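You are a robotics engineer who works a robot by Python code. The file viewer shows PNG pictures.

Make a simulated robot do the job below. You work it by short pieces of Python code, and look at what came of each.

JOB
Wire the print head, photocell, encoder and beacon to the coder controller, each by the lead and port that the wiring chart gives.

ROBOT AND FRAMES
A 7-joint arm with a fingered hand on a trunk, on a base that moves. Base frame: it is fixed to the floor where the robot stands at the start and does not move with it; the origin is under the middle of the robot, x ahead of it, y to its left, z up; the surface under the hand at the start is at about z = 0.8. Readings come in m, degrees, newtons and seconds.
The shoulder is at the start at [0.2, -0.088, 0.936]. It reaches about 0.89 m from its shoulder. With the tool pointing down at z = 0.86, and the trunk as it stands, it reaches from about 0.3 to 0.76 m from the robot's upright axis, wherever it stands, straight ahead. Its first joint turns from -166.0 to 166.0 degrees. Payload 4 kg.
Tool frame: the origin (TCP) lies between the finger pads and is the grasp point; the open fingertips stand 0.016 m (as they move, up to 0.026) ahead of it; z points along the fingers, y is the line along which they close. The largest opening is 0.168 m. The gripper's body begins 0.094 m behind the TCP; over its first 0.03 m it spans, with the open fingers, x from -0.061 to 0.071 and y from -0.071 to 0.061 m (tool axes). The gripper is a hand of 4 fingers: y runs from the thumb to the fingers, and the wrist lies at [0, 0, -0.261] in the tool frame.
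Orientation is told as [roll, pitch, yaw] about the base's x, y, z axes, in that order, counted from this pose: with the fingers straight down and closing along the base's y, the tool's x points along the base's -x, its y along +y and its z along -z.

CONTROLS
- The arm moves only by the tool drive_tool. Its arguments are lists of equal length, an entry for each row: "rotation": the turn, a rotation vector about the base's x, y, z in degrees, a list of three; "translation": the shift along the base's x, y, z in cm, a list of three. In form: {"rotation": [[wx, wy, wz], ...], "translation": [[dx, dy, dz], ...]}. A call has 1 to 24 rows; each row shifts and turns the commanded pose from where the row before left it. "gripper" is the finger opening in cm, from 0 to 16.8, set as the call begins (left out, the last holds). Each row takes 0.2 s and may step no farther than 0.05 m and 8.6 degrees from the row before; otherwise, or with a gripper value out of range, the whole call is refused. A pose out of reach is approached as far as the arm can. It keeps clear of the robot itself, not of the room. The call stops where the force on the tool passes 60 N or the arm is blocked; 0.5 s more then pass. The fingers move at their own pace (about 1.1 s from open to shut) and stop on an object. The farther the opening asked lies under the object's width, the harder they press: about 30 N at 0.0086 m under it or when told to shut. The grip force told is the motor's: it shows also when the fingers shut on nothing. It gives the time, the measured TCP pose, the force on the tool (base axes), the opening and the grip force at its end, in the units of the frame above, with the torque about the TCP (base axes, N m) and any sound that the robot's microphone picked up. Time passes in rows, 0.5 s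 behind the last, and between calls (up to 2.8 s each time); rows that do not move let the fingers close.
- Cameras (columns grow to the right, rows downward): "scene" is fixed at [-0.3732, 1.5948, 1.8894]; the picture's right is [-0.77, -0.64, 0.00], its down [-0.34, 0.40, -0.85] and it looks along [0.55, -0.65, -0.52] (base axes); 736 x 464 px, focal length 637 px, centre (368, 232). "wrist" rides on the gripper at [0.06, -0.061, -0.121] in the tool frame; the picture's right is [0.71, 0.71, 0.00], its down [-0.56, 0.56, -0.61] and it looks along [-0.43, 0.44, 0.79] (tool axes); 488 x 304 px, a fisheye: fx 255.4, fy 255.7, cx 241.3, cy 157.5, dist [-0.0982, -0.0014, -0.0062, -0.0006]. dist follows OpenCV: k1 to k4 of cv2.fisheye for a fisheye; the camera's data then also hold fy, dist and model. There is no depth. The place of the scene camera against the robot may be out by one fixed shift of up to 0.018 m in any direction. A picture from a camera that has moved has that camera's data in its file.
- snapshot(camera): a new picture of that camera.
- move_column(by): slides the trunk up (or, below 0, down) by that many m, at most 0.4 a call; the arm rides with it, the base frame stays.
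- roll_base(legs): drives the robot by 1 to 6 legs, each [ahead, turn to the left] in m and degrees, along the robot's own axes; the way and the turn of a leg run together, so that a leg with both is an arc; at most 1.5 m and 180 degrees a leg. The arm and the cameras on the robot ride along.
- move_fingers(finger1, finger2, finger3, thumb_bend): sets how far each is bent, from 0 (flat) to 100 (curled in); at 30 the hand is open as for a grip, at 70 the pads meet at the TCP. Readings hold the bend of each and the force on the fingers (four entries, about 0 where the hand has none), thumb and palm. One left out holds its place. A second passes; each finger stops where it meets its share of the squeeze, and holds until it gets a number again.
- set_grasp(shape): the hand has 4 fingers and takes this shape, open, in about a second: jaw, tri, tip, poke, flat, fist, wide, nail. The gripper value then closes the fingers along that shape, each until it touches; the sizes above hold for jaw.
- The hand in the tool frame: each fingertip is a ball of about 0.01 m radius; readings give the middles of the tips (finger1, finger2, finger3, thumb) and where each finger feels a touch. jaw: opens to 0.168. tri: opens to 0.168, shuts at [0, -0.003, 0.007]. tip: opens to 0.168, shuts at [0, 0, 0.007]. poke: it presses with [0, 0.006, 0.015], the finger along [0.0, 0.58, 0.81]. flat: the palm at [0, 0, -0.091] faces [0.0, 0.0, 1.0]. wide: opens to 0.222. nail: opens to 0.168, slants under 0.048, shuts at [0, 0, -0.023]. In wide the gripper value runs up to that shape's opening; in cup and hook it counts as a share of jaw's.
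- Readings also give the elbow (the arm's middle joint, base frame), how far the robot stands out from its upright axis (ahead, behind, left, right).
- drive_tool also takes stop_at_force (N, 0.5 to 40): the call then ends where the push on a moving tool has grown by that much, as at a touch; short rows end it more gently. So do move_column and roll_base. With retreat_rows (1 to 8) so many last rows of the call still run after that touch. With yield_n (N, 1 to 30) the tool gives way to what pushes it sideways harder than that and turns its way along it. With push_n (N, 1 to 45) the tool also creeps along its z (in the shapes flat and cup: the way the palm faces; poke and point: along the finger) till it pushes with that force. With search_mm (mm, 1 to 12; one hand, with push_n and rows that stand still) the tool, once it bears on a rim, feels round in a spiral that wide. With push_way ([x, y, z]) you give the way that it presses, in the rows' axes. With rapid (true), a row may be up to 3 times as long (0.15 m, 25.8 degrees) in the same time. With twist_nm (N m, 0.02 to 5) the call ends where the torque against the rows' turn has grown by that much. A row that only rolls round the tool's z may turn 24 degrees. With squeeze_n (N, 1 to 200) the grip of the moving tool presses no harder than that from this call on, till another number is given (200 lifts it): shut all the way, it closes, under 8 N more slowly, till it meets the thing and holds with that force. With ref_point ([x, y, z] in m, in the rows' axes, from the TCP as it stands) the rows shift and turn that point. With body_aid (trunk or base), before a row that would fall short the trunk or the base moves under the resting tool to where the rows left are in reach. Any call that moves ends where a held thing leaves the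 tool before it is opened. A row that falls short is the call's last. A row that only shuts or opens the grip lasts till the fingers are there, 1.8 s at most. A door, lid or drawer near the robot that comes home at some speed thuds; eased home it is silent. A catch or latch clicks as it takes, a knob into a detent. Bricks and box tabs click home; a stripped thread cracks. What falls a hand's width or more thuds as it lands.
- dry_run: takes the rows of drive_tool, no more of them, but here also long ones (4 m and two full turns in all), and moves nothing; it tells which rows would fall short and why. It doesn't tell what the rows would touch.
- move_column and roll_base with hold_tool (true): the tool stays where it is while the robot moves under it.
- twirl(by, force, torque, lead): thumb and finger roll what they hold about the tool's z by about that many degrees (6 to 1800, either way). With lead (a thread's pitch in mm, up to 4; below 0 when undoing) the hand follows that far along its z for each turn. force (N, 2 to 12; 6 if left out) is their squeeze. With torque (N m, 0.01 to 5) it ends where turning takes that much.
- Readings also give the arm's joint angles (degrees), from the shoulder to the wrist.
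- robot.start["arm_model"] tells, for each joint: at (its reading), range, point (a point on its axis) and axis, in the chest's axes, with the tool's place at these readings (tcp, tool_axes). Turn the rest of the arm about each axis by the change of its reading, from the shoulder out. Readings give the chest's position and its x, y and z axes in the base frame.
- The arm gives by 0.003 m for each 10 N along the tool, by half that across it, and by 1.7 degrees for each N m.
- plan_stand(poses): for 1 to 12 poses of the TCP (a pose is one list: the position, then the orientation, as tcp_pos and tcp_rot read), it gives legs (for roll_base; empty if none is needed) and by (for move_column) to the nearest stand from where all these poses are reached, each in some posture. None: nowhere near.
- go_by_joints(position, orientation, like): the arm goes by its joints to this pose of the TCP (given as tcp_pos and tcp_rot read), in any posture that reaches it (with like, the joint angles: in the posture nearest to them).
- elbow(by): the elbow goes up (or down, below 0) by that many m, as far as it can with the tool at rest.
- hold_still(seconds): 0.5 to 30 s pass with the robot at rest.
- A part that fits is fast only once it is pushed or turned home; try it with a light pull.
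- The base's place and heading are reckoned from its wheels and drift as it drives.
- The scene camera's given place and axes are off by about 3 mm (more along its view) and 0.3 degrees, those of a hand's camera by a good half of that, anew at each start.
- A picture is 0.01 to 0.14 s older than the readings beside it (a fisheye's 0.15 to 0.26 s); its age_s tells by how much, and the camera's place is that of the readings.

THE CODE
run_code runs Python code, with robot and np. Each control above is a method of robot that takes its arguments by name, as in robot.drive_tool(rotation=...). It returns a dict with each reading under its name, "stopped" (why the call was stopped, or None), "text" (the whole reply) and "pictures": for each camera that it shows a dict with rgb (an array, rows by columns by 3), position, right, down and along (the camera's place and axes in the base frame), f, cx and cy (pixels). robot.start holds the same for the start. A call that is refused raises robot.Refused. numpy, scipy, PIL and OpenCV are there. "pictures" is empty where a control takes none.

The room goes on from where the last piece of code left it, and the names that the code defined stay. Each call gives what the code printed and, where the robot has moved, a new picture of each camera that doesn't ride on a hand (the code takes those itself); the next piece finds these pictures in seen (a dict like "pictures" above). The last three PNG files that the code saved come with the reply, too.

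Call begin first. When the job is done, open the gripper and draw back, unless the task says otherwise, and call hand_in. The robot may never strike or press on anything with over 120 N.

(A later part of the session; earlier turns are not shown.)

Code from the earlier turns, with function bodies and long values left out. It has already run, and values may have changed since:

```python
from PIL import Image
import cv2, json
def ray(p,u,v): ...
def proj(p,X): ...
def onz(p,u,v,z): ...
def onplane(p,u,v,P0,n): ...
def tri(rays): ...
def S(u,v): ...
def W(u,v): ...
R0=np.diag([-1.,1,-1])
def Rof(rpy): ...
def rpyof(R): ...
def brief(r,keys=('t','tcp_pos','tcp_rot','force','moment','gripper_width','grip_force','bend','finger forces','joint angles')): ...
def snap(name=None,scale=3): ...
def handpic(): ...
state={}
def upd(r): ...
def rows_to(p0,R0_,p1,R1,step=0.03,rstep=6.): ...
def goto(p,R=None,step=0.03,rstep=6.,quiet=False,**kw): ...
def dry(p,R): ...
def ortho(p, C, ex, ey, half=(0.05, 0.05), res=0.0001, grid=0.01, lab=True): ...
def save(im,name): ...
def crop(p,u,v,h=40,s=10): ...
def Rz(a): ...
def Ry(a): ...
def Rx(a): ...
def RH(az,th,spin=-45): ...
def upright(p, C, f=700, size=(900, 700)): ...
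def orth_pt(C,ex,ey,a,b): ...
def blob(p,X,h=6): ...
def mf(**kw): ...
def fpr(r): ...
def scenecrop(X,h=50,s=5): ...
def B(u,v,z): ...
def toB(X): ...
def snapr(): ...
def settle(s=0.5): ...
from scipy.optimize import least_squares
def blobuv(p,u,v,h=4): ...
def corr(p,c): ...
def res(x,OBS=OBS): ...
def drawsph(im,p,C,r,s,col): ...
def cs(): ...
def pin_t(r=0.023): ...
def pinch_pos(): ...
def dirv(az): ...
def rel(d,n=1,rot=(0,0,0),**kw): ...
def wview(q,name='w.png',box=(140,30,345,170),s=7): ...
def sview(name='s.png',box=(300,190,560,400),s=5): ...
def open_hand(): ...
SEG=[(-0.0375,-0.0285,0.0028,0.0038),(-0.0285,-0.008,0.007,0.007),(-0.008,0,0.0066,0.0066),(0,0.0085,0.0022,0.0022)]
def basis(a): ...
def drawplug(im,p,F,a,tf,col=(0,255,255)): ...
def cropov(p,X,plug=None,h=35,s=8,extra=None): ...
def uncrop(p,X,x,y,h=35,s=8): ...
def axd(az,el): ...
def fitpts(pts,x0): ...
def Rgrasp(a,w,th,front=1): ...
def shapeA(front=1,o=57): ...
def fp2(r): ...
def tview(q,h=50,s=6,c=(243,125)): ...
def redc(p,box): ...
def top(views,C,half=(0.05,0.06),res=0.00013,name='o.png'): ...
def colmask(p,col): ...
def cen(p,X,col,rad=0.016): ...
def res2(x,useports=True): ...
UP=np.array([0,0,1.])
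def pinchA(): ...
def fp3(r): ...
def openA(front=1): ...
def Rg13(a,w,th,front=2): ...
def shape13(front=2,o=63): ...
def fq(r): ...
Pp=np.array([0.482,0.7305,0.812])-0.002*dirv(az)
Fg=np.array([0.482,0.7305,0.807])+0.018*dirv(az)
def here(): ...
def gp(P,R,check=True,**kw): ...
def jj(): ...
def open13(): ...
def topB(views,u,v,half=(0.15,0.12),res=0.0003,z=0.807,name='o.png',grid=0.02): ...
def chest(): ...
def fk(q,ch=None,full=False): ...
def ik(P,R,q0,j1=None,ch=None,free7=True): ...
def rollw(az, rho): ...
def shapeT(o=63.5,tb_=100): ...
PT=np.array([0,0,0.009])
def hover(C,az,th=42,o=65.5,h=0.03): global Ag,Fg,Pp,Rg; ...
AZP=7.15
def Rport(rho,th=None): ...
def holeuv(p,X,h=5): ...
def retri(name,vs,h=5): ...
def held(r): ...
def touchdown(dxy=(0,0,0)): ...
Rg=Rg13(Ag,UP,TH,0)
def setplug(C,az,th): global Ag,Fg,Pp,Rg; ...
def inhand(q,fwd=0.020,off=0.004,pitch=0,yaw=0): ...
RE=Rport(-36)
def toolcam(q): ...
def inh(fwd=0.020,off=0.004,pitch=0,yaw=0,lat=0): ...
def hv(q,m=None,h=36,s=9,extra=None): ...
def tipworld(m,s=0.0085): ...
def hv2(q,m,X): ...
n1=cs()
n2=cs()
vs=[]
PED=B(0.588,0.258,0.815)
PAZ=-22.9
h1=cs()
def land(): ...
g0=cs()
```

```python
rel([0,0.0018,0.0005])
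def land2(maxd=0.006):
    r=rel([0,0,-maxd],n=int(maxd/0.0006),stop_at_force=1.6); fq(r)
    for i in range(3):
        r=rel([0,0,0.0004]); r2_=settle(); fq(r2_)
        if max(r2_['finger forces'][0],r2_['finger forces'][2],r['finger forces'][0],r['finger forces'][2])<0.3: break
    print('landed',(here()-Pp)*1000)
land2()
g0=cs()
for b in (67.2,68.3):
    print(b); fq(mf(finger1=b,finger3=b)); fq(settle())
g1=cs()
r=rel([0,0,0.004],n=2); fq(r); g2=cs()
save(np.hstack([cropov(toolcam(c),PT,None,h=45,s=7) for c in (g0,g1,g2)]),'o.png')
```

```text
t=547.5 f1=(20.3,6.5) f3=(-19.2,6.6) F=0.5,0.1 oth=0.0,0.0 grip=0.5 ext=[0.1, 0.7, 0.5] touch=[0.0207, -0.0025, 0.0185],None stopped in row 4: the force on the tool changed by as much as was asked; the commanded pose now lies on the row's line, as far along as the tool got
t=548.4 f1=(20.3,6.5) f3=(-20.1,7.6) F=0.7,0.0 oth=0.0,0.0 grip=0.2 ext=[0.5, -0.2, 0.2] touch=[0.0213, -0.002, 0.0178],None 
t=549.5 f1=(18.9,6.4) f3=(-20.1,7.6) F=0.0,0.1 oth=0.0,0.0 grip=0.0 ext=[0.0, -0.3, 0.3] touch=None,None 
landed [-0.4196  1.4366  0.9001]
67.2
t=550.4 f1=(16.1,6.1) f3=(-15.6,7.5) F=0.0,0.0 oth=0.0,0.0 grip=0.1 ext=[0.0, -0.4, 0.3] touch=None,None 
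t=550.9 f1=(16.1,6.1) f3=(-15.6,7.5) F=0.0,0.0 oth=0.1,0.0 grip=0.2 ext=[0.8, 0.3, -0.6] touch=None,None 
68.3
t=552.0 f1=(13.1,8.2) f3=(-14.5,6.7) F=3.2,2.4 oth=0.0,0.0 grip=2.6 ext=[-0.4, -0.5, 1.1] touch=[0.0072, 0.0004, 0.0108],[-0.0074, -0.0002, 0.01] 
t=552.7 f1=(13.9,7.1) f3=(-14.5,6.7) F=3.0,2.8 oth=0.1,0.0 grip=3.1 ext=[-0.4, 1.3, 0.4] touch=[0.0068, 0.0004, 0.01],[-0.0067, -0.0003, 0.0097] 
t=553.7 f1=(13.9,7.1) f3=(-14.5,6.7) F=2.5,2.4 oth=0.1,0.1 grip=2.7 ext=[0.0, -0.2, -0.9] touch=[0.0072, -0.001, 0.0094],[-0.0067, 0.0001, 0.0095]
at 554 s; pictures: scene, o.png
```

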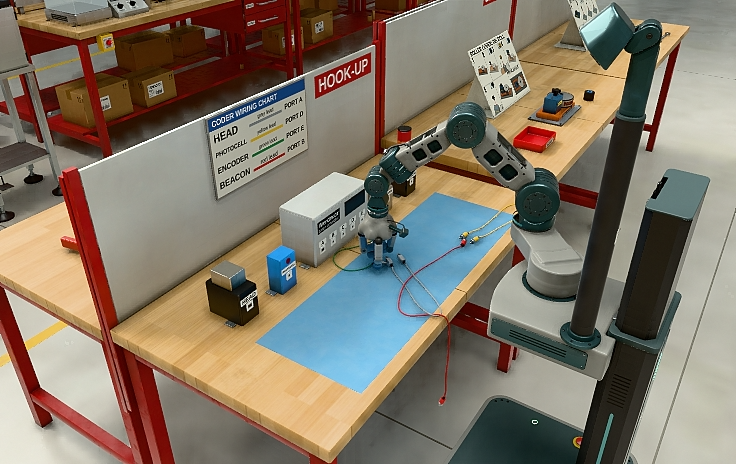

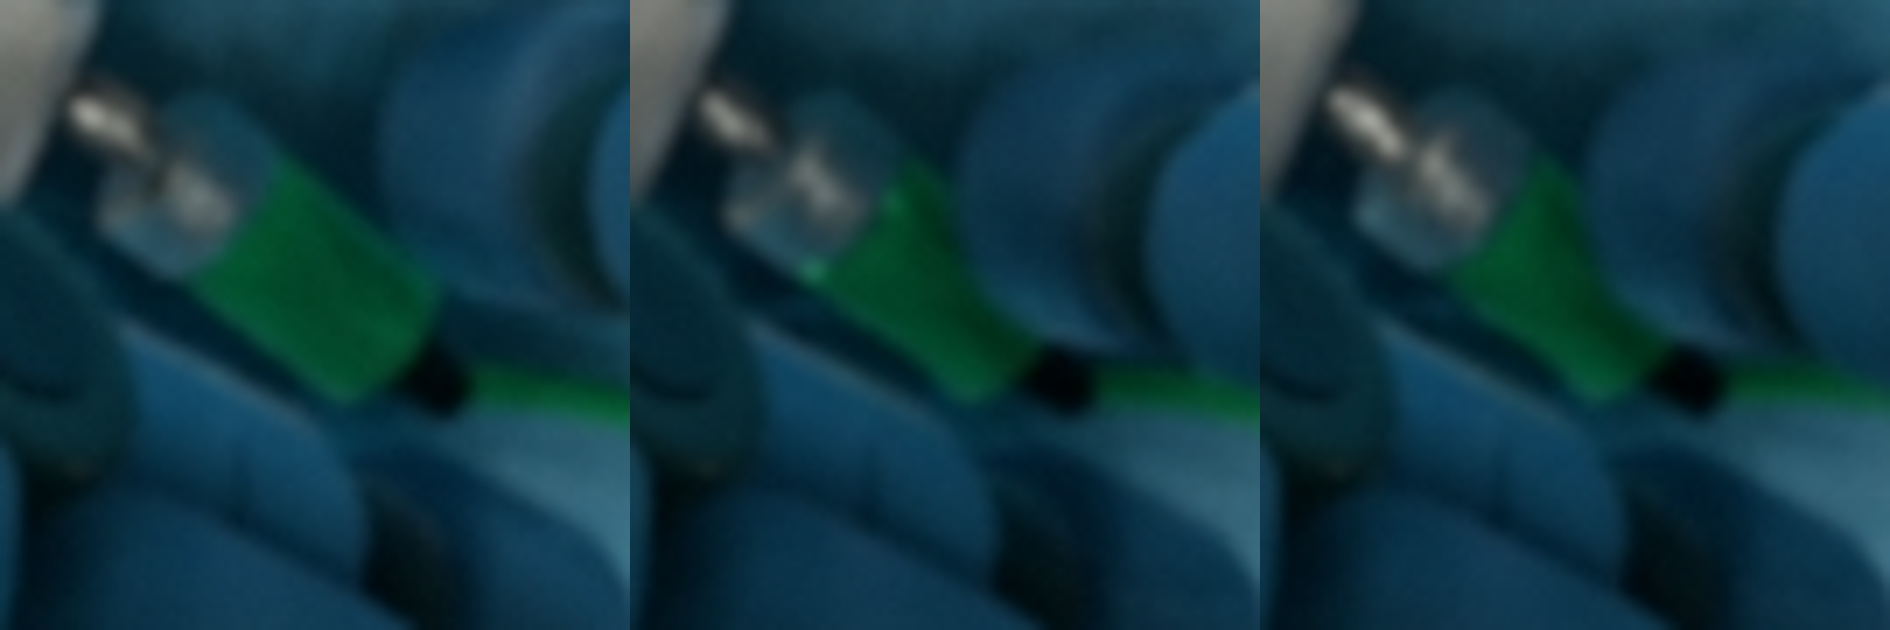

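```python
r=rel([0,0,0.024],n=3); fq(r); assert held(r)
PA=dirv(PAZ); Rv=Rg13(PA,UP,0,0); Pq=PED-0.004*PA
r=gp(Pq+[0,0,0.022],Rv,rstep=8); fq(r); jj(); assert held(r)
r=gp(Pq+[0,0,0.014],Rv,step=0.005,stop_at_force=2); fq(r); print((here()-Pq)*1000); g3=cs()
def drawbox(im,p,Ctop,az,tf,L=0.028,Wd=0.013,H=0.015,col=(255,255,0)):
    a=dirv(az);l=np.cross(UP,a)
    for dz in (0,-H):
        pts=np.array([Ctop+a*sx*L/2+l*sy*Wd/2+UP*dz for sx,sy in((1,1),(1,-1),(-1,-1),(-1,1))])
        cv2.polylines(im,[np.round(tf(proj(p,pts))).astype(np.int32)],True,col,1)
def cropped(p,X,h=45,s=7):
    u,v=proj(p,X);u=int(round(u));v=int(round(v))
    return crop(p,u,v,h,s).copy(),(lambda uv:(uv-[u-h,v-h]+0.5)*s-0.5)
im,tf=cropped(g3,Pq,h=50,s=9); drawbox(im,g3,PED,PAZ,tf); drawplug(im,g3,here()-0.0033*UP+0.021*PA,PA,tf)
save(np.hstack([im,cropped(g3,Pq,h=50,s=9)[0]]),'o.png')
```

```text
t=554.8 f1=(13.9,7.1) f3=(-14.5,6.7) F=2.4,2.5 oth=0.0,0.1 grip=2.6 ext=[-0.1, -0.6, -0.1] touch=[0.0068, -0.0001, 0.0098],[-0.007, 0.0003, 0.0101] 
t=558.3 f1=(13.9,7.1) f3=(-14.5,6.7) F=2.4,2.6 oth=0.1,0.1 grip=2.7 ext=[-0.4, 0.4, 0.3] touch=[0.0067, 0.0002, 0.0097],[-0.0076, 0.0004, 0.0103] 
J [57.7, -75.8, 30.4, 107.0, -0.1, 42.4, -132.3] elbow [0.3486, 0.2339, 1.2907] pinchB [0.5839 0.2592 0.8356]
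t=559.5 f1=(13.9,7.1) f3=(-14.5,6.7) F=2.4,2.5 oth=0.0,0.0 grip=2.7 ext=[-0.6, 0.1, -0.6] touch=[0.0065, -0.0003, 0.0106],[-0.0062, 0.0, 0.0102] 
[ 1.2316  1.0208 13.9001]
at 560 s; pictures: scene, o.png
```

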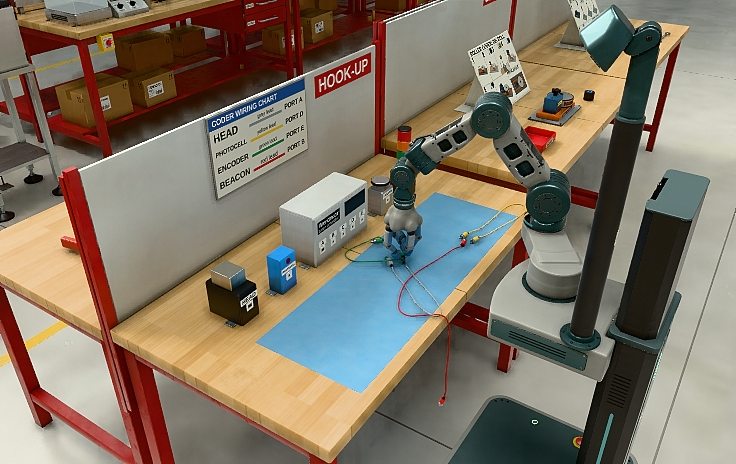

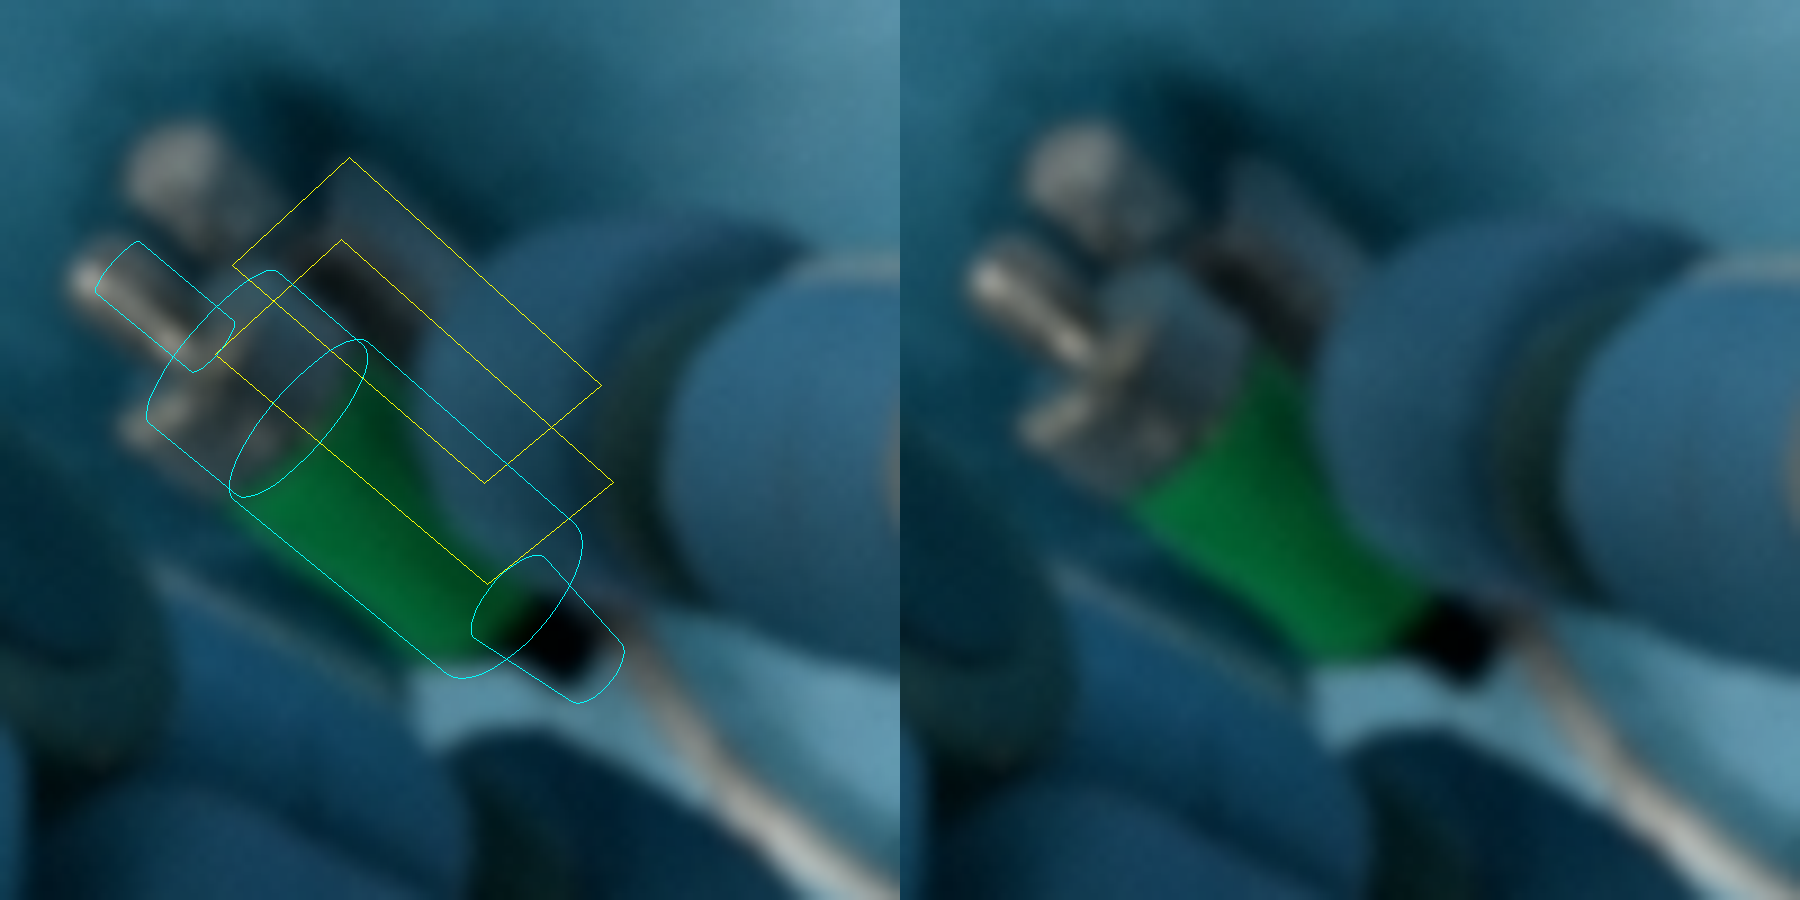

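```python
PL=np.cross(UP,PA)
r=rel(-0.0012*PL+[0,0,-0.002]); 
for i in range(6):
    r=rel([0,0,-0.001]); r=settle(); fq(r); print('   z',round((here()-Pq)[2]*1000,1),'mean',r['mean force'])
    if r['mean force'][2]>5: break
g4=cs()
save(np.hstack([cropped(g3,Pq,h=50,s=9)[0],cropped(g4,Pq,h=50,s=9)[0]]),'o.png')
```

```text
t=561.1 f1=(13.9,7.1) f3=(-14.5,6.7) F=2.9,3.0 oth=0.0,0.0 grip=3.3 ext=[-0.1, 0.4, 0.5] touch=[0.0068, -0.0006, 0.0102],[-0.0062, 0.0003, 0.01] 
   z 11.1 mean [0.13, 0.4, 1.07]
t=562.2 f1=(13.9,7.1) f3=(-14.5,6.7) F=3.5,3.5 oth=0.0,0.0 grip=3.5 ext=[0.2, -0.5, 2.8] touch=[0.0076, -0.0003, 0.0098],[-0.0069, 0.0, 0.0098] 
   z 10.8 mean [0.27, 0.0, 2.15]
t=563.0 f1=(13.9,7.1) f3=(-14.5,6.7) F=2.0,2.1 oth=0.0,0.0 grip=2.1 ext=[0.4, -0.9, 2.5] touch=[0.0072, 0.0006, 0.0102],[-0.0068, -0.0002, 0.0104] 
   z 10.7 mean [-0.33, 0.06, 2.66]
t=564.2 f1=(14.7,7.9) f3=(-14.5,6.7) F=3.2,3.5 oth=0.0,0.0 grip=3.4 ext=[0.2, 0.6, 5.1] touch=[0.0069, -0.0003, 0.0093],[-0.0076, -0.0001, 0.009] 
   z 10.9 mean [0.05, 0.33, 5.14]
at 564 s; pictures: scene, o.png
```

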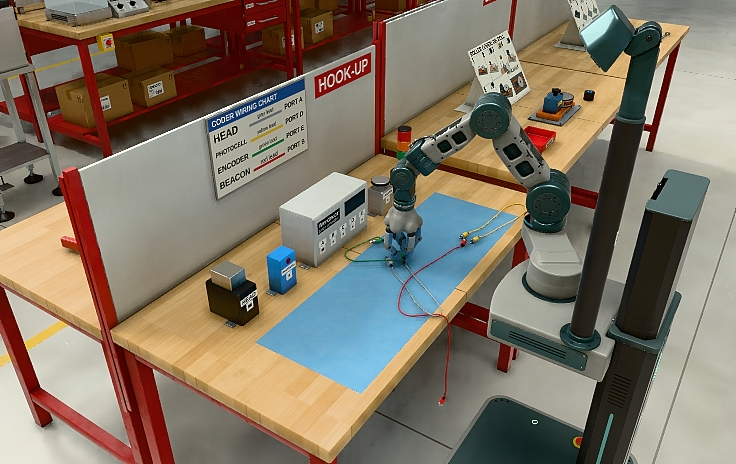

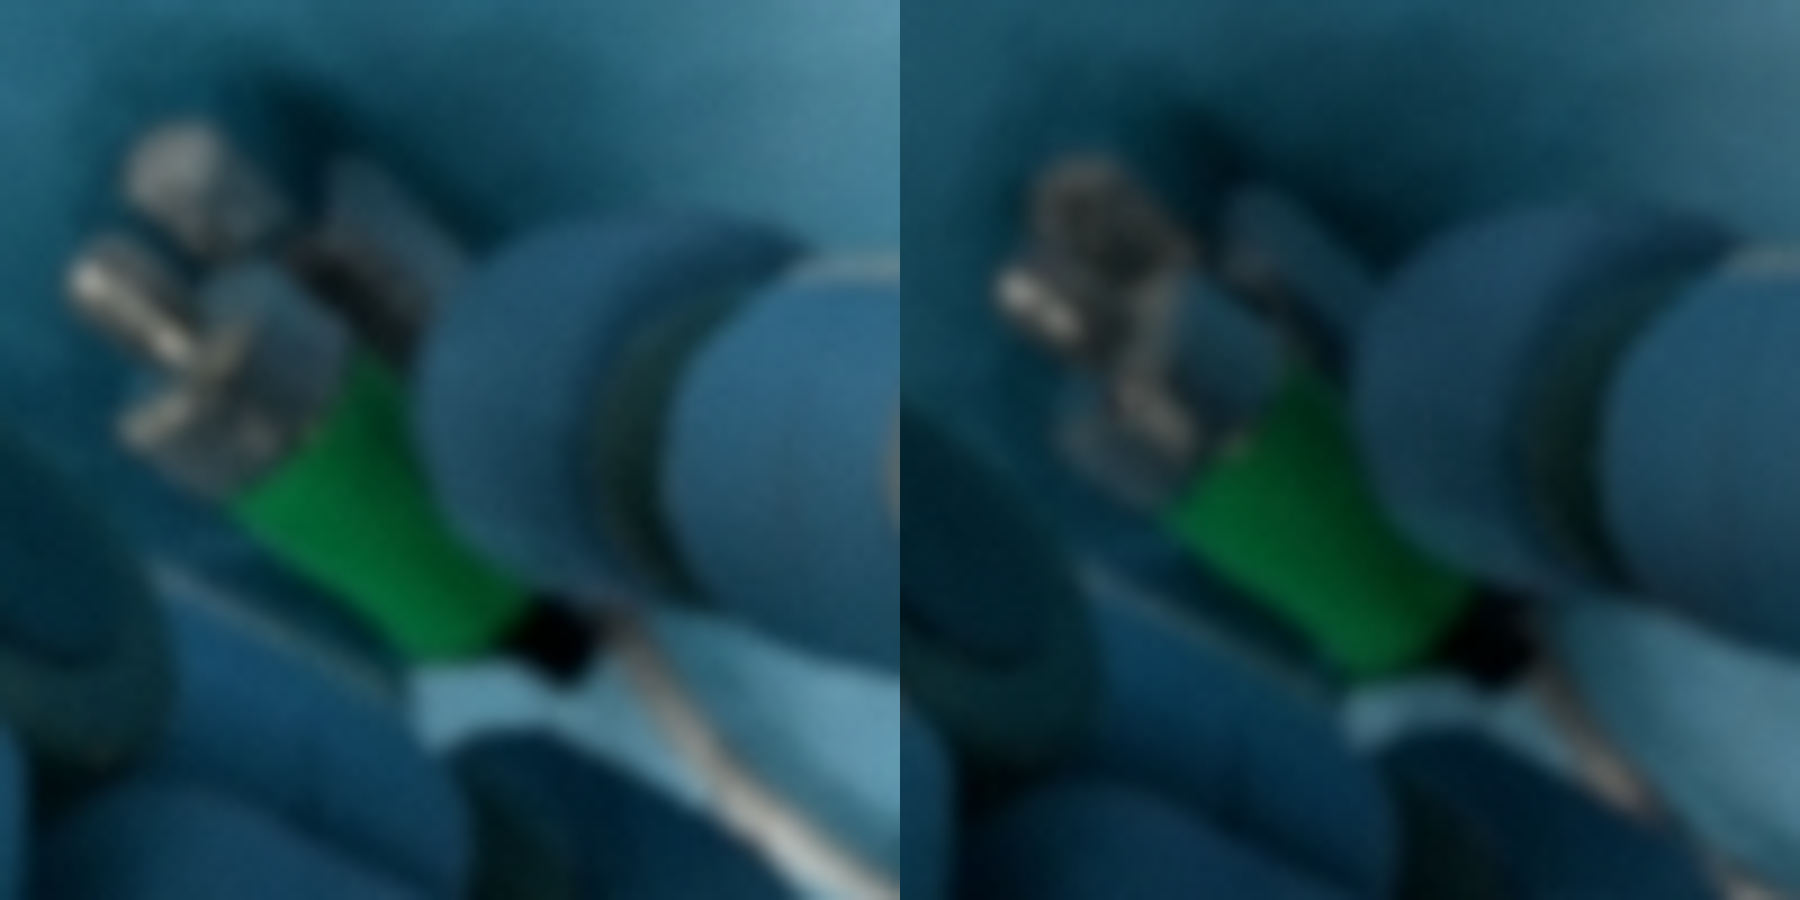

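```python
PT=np.array([0,0,0.0075]); TH=42
r=rel([0,0,0.003],n=2); fq(r)
fq(mf(finger1=66.8,finger3=66.8)); e=[cs()]
r=rel([0,0,-0.0035],n=2,stop_at_force=2); fq(r)
r=rel([0,0,0],n=9,rot=-PL*TH,ref_point=list(state['R']@PT),stop_at_force=2); fq(r); jj(); print((here()-Pq)*1000,rpyof(Rg13(PA,UP,TH,0)),state['r']['tcp_rot'])
settle(); e.append(cs())
ims=[]
for c in e:
    im,tf=cropped(c,Pq+[0,0,0.008],h=50,s=9); drawbox(im,c,PED+0.0015*UP,PAZ,tf); drawplug(im,c,Pq+0.0085*UP+0.022*PA,PA,tf); ims.append(im)
save(np.hstack(ims),'o.png')
```

```text
t=565.0 f1=(14.7,7.9) f3=(-14.5,6.7) F=1.8,1.7 oth=0.0,0.0 grip=2.0 ext=[-1.2, 0.2, 0.8] touch=[0.0078, 0.0005, 0.0105],[-0.0056, -0.0004, 0.0104] 
t=565.9 f1=(17.8,5.8) f3=(-17.9,7.0) F=0.0,0.0 oth=0.1,0.0 grip=0.1 ext=[0.1, -0.8, 1.1] touch=None,None 
t=567.2 f1=(17.8,5.8) f3=(-17.9,7.0) F=0.1,0.0 oth=0.0,0.0 grip=0.0 ext=[-0.4, 0.2, 0.4] touch=None,None 
t=569.6 f1=(17.8,5.8) f3=(-17.5,6.7) F=0.0,0.0 oth=0.1,0.0 grip=0.1 ext=[-0.3, 0.2, -0.1] touch=None,None 
J [56.7, -111.7, 36.8, 128.4, 42.3, 7.4, -104.0] elbow [0.292, 0.3259, 1.2718] pinchB [0.5834 0.2596 0.8251]
[-1.04   -0.5033 10.1352] [-42.    0.   67.1] [-42.1, 0.1, 67.0]
at 570 s; pictures: scene, o.png
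```

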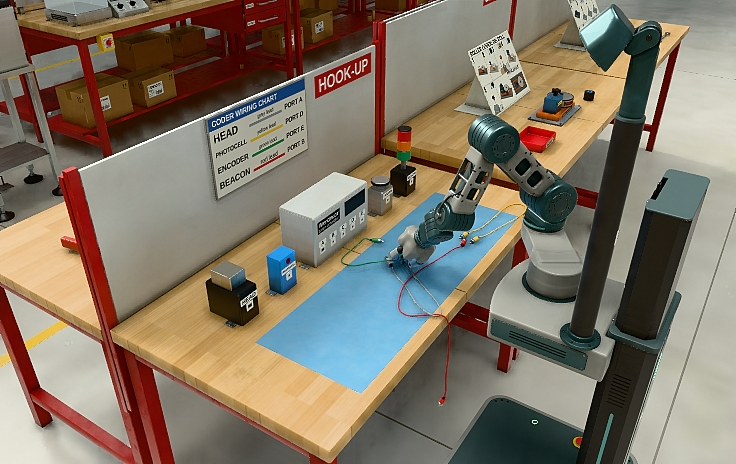

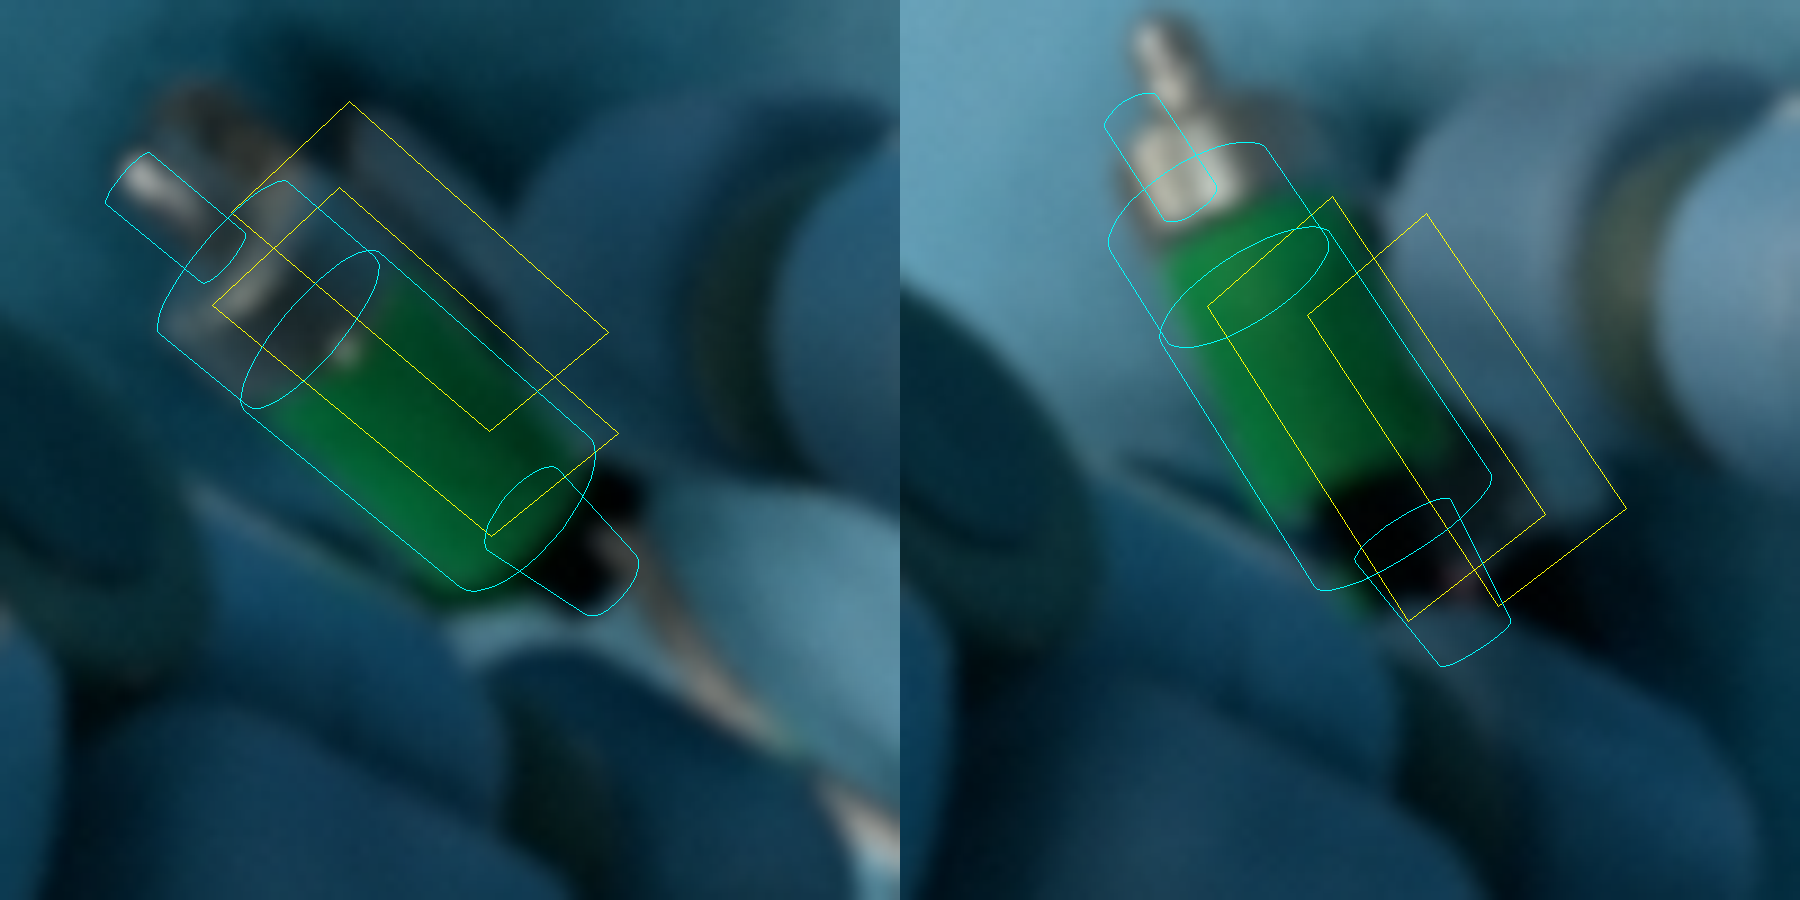

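```python
c=e[1]; Xc=Pq+[0,0,0.008]
def fitflat(pts,z,x0):
    f=lambda x:np.concatenate([proj(p,np.array([x[0],x[1],z])+dirv(x[2])*s)-uv for p,s,uv in pts])
    r=least_squares(f,x0,x_scale=[1e-3,1e-3,1]); return np.array([r.x[0],r.x[1],z]),r.x[2],r.fun
F_,az_,f_=fitflat([(c,0.0080,uncrop(c,Xc,262,30,50,9)),(c,-0.0285,uncrop(c,Xc,472,505,50,9))],0.8238,[Pq[0],Pq[1],PAZ]); print(F_,az_,f_)
save(cropov(c,Xc,(F_,dirv(az_)),h=50,s=9),'o2.png')
Pn=F_-0.0205*dirv(az_); d=Pn-here(); print(d*1000,az_-PAZ)
d[2]=-0.001
r=rel(d,n=3,rot=(0,0,az_-PAZ),ref_point=list(state['R']@PT),stop_at_force=2); fq(r)
e=[cs()]
fq(mf(finger1=68.1,finger3=68.1)); T_=[]
for i in range(3): r=settle(); fq(r)
e.append(cs())
save(np.hstack([hv(c,inh(fwd=0.0205,off=0),h=40,s=9) for c in e]),'o.png')
```

```text
[0.572  0.3118 0.8238] -32.993275781191024 [ 0.6409  0.9488 -0.4621 -0.8526]
[ 5.2529 -2.0554 -1.0177] -10.093275781191025
t=571.4 f1=(17.8,5.8) f3=(-17.5,6.7) F=0.0,0.0 oth=0.1,0.1 grip=0.1 ext=[0.2, -0.4, 1.0] touch=None,None 
t=572.7 f1=(14.7,6.9) f3=(-14.0,7.2) F=4.5,4.4 oth=0.0,0.0 grip=4.4 ext=[0.4, -1.2, -0.8] touch=[0.0066, -0.002, 0.006],[-0.0067, -0.0002, 0.0061] 
t=573.3 f1=(13.6,6.3) f3=(-13.5,6.0) F=4.4,4.6 oth=0.1,0.1 grip=4.1 ext=[-0.1, -0.7, -0.2] touch=[0.0063, -0.0018, 0.005],[-0.0076, -0.0015, 0.005] 
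t=573.8 f1=(13.6,6.3) f3=(-13.5,6.0) F=4.5,4.6 oth=0.0,0.0 grip=4.2 ext=[-0.9, -0.2, -0.4] touch=[0.0065, -0.0019, 0.0049],[-0.0075, -0.0014, 0.0051] 
t=574.3 f1=(13.6,6.3) f3=(-13.5,6.0) F=4.5,4.7 oth=0.0,0.1 grip=4.6 ext=[0.4, -0.2, 0.1] touch=[0.0072, -0.0018, 0.0047],[-0.0069, -0.0018, 0.0053]
at 574 s; pictures: scene, o2.png, o.png
```

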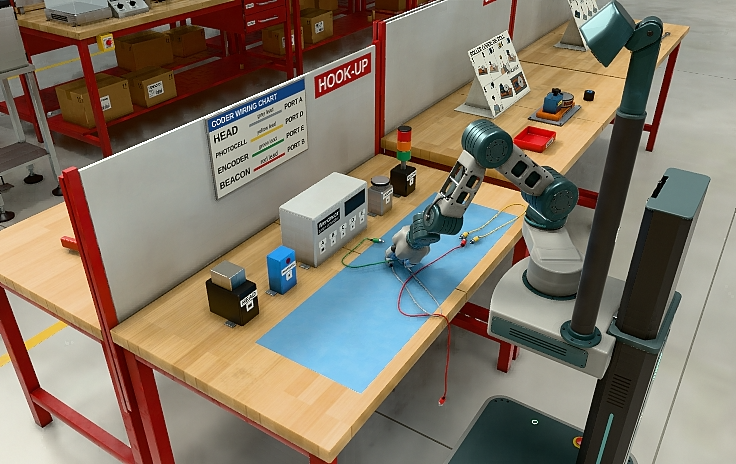

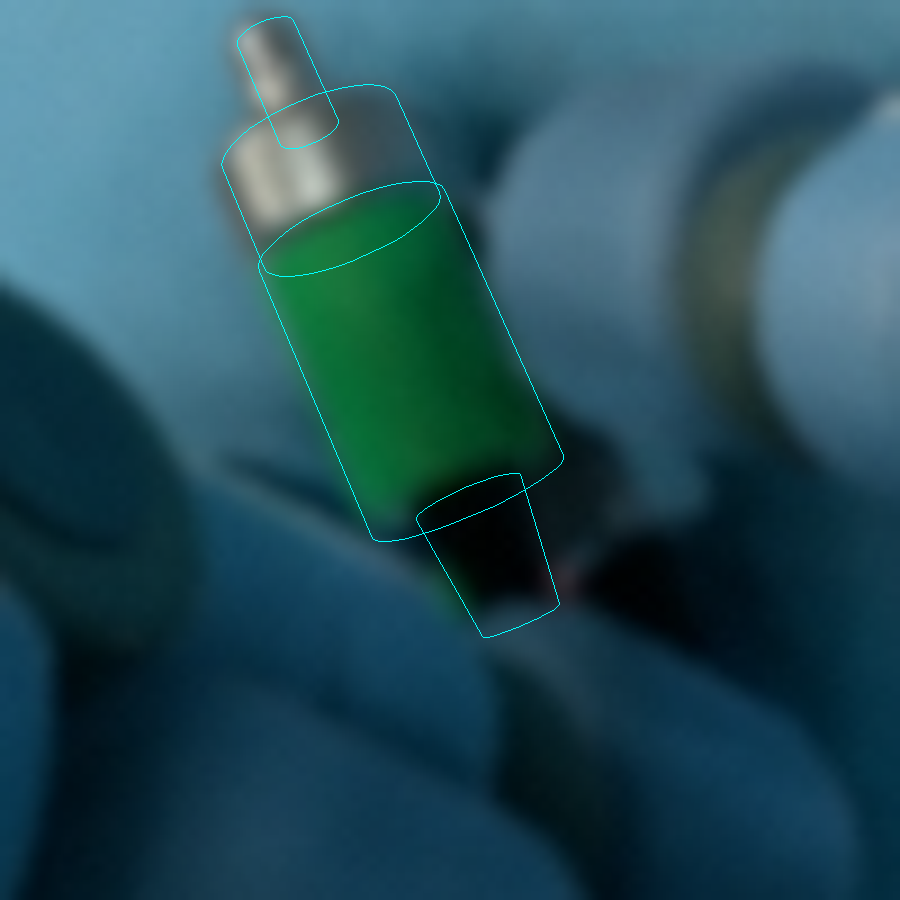

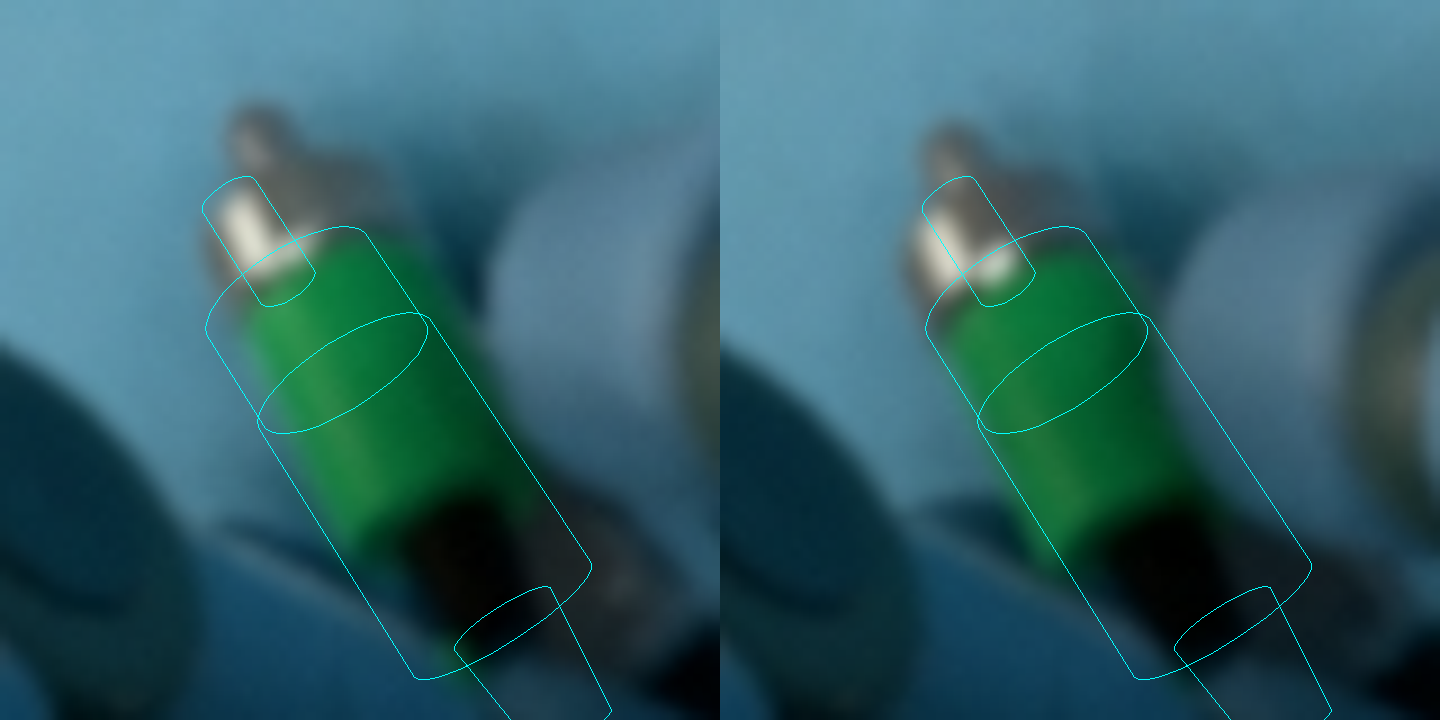

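```python
r=rel([0,0,0.02],n=3); fq(r)
r=gp(B(0.60,0.40,0.835),Rg13(dirv(-35),UP,50,0),step=0.02); fq(r); jj()
r=gp(B(0.62,0.39,0.818),Rg13(dirv(-35),UP,48,0),step=0.01,stop_at_force=2); fq(r)
r=rel([0,0,-0.005],n=5,stop_at_force=1.6); fq(r)
fq(mf(finger1=64,finger3=64)); r=rel([0,0,0.03],n=4); 
gp(B(0.63,0.38,0.88),Rg13(dirv(-35),UP,20,0)); mf(finger1=52,finger3=52); settle(); n1=cs()
gp(B(0.63,0.33,0.89),Rg13(dirv(-35),UP,20,0)); settle(); n2=cs()
topB((n1,n2),0.64,0.33,half=(0.12,0.11),res=0.00028)
sview('s.png',box=(300,200,450,320),s=8);
```

```text
t=575.4 f1=(13.6,6.3) f3=(-13.5,6.0) F=4.5,4.6 oth=0.0,0.1 grip=4.6 ext=[0.4, 0.8, 0.0] touch=[0.0071, -0.0026, 0.0058],[-0.007, -0.0011, 0.005] 
t=577.4 f1=(13.6,6.3) f3=(-13.5,6.0) F=4.3,4.5 oth=0.0,0.0 grip=4.2 ext=[-0.4, 0.6, -0.6] touch=[0.0065, -0.0014, 0.0046],[-0.0072, -0.0012, 0.0053] 
J [33.1, -105.4, 53.6, 96.9, 60.3, 36.2, -101.1] elbow [0.2914, 0.4497, 1.2083] pinchB [0.6001 0.3988 0.835 ]
t=578.9 f1=(13.6,6.3) f3=(-13.5,6.0) F=4.6,4.5 oth=0.1,0.0 grip=4.4 ext=[1.2, -0.7, -0.8] touch=[0.0066, -0.0025, 0.005],[-0.0068, -0.001, 0.0053] 
t=580.2 f1=(13.6,6.3) f3=(-13.5,6.0) F=4.5,4.4 oth=0.0,0.1 grip=4.6 ext=[0.0, -0.3, 0.1] touch=[0.007, -0.0018, 0.0051],[-0.0066, -0.0007, 0.0051] 
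t=581.1 f1=(22.0,7.4) f3=(-22.6,6.0) F=0.0,0.1 oth=0.0,0.0 grip=0.2 ext=[0.0, -0.6, -0.3] touch=None,None
at 590 s; pictures: scene, o.png, s.png
```

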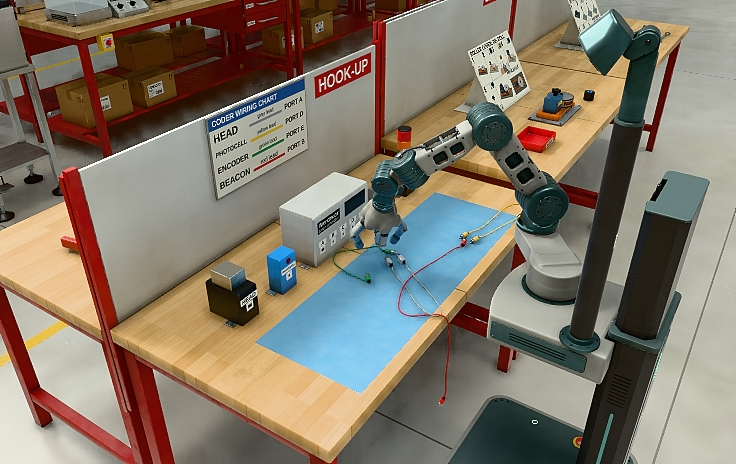

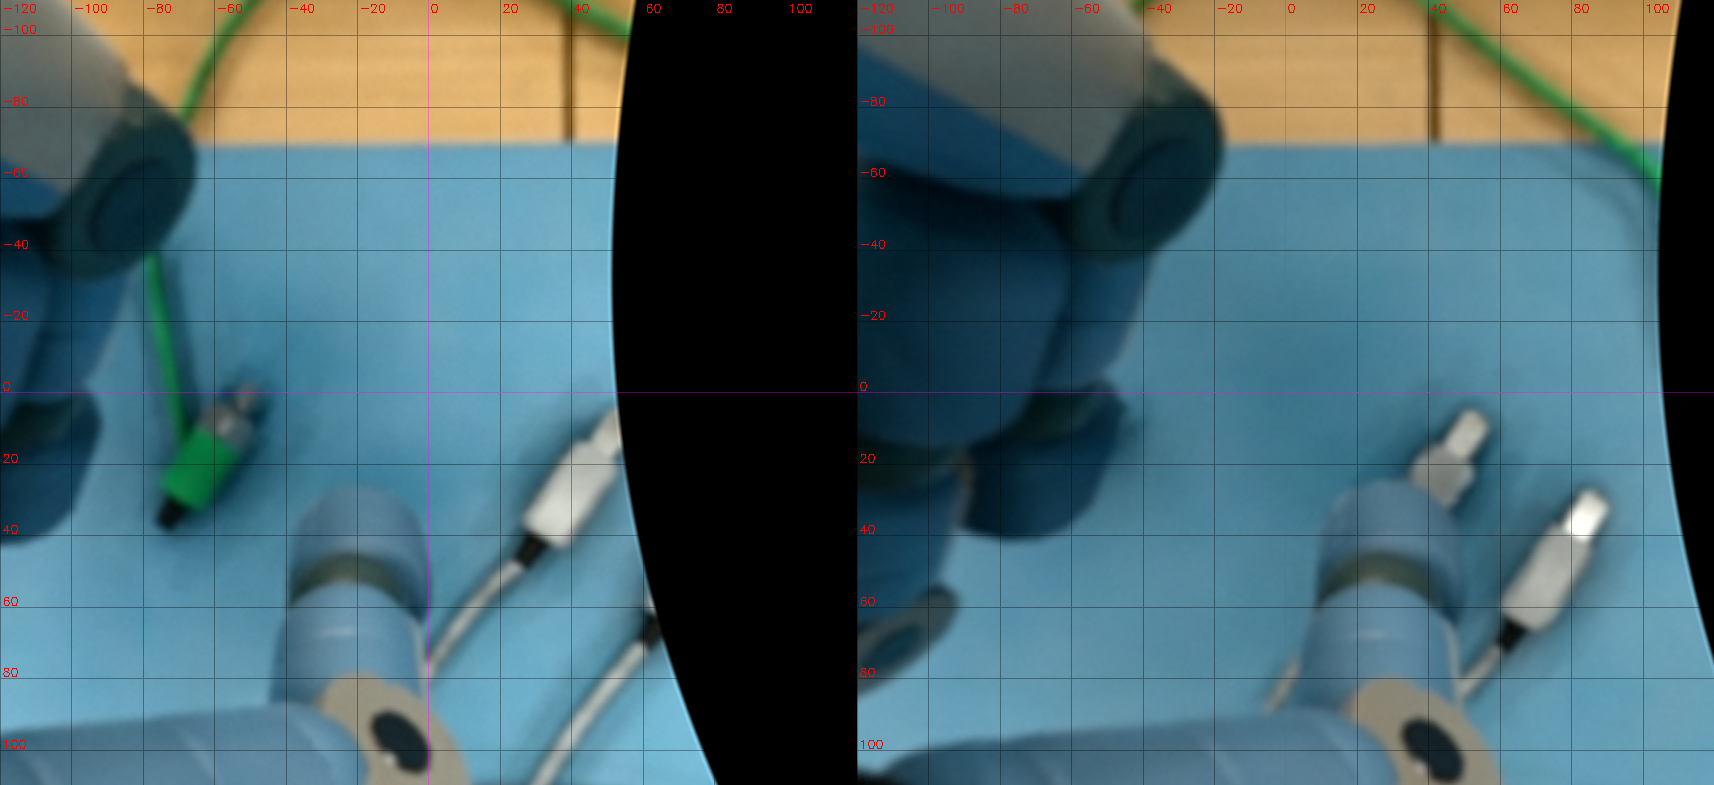

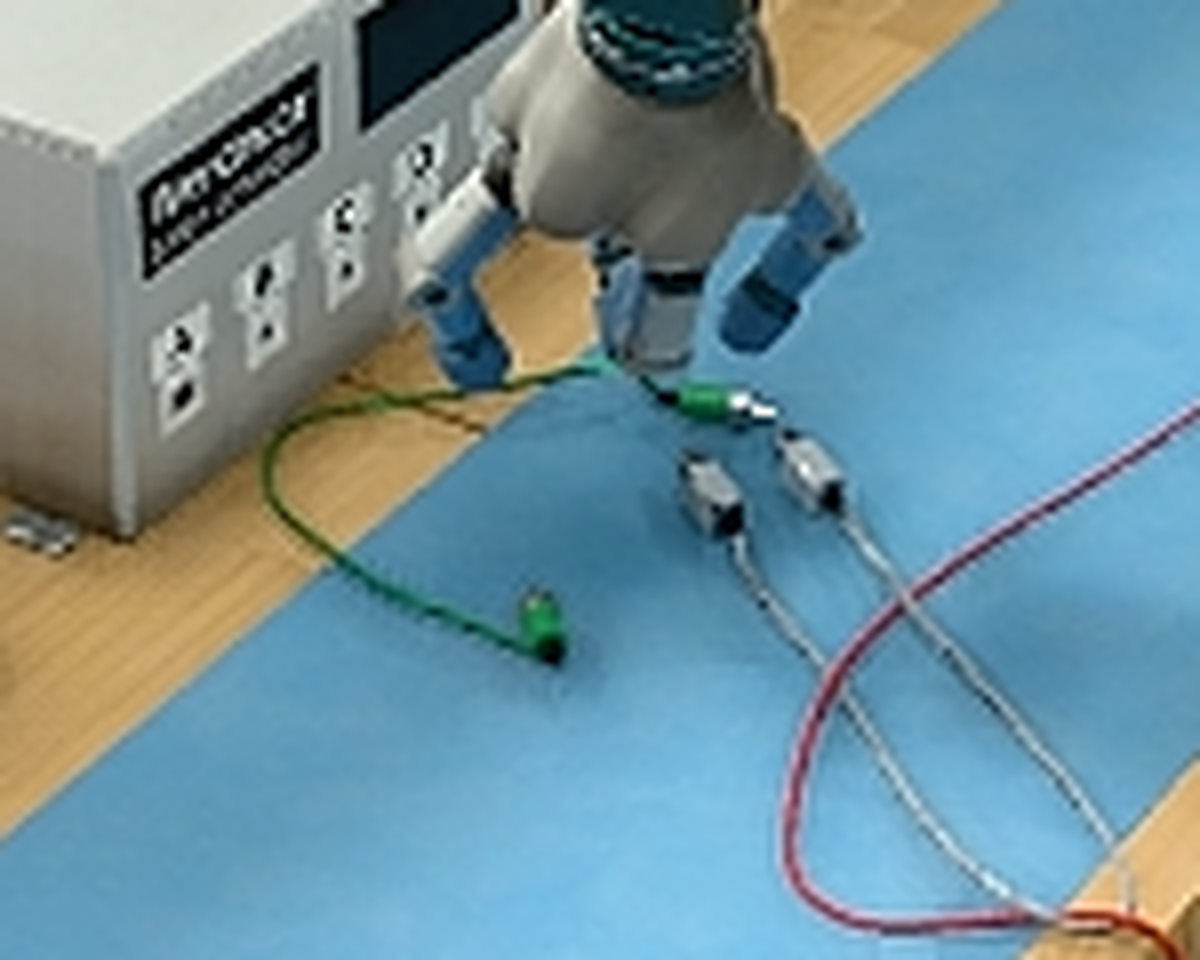

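```python
print(SEG, PT, TH, AZP)
q=cs(); save(np.array(Image.fromarray(q['rgb']).resize((1464,912),Image.LANCZOS)),'w.png')
ps=sview('s.png',(250,120,620,440),4)
```

```text
[(-0.0375, -0.0285, 0.0028, 0.0038), (-0.0285, -0.008, 0.007, 0.007), (-0.008, 0, 0.0066, 0.0066), (0, 0.0085, 0.0022, 0.0022)] [0.     0.     0.0075] 42 7.15
at 592 s; pictures: w.png, s.png
```

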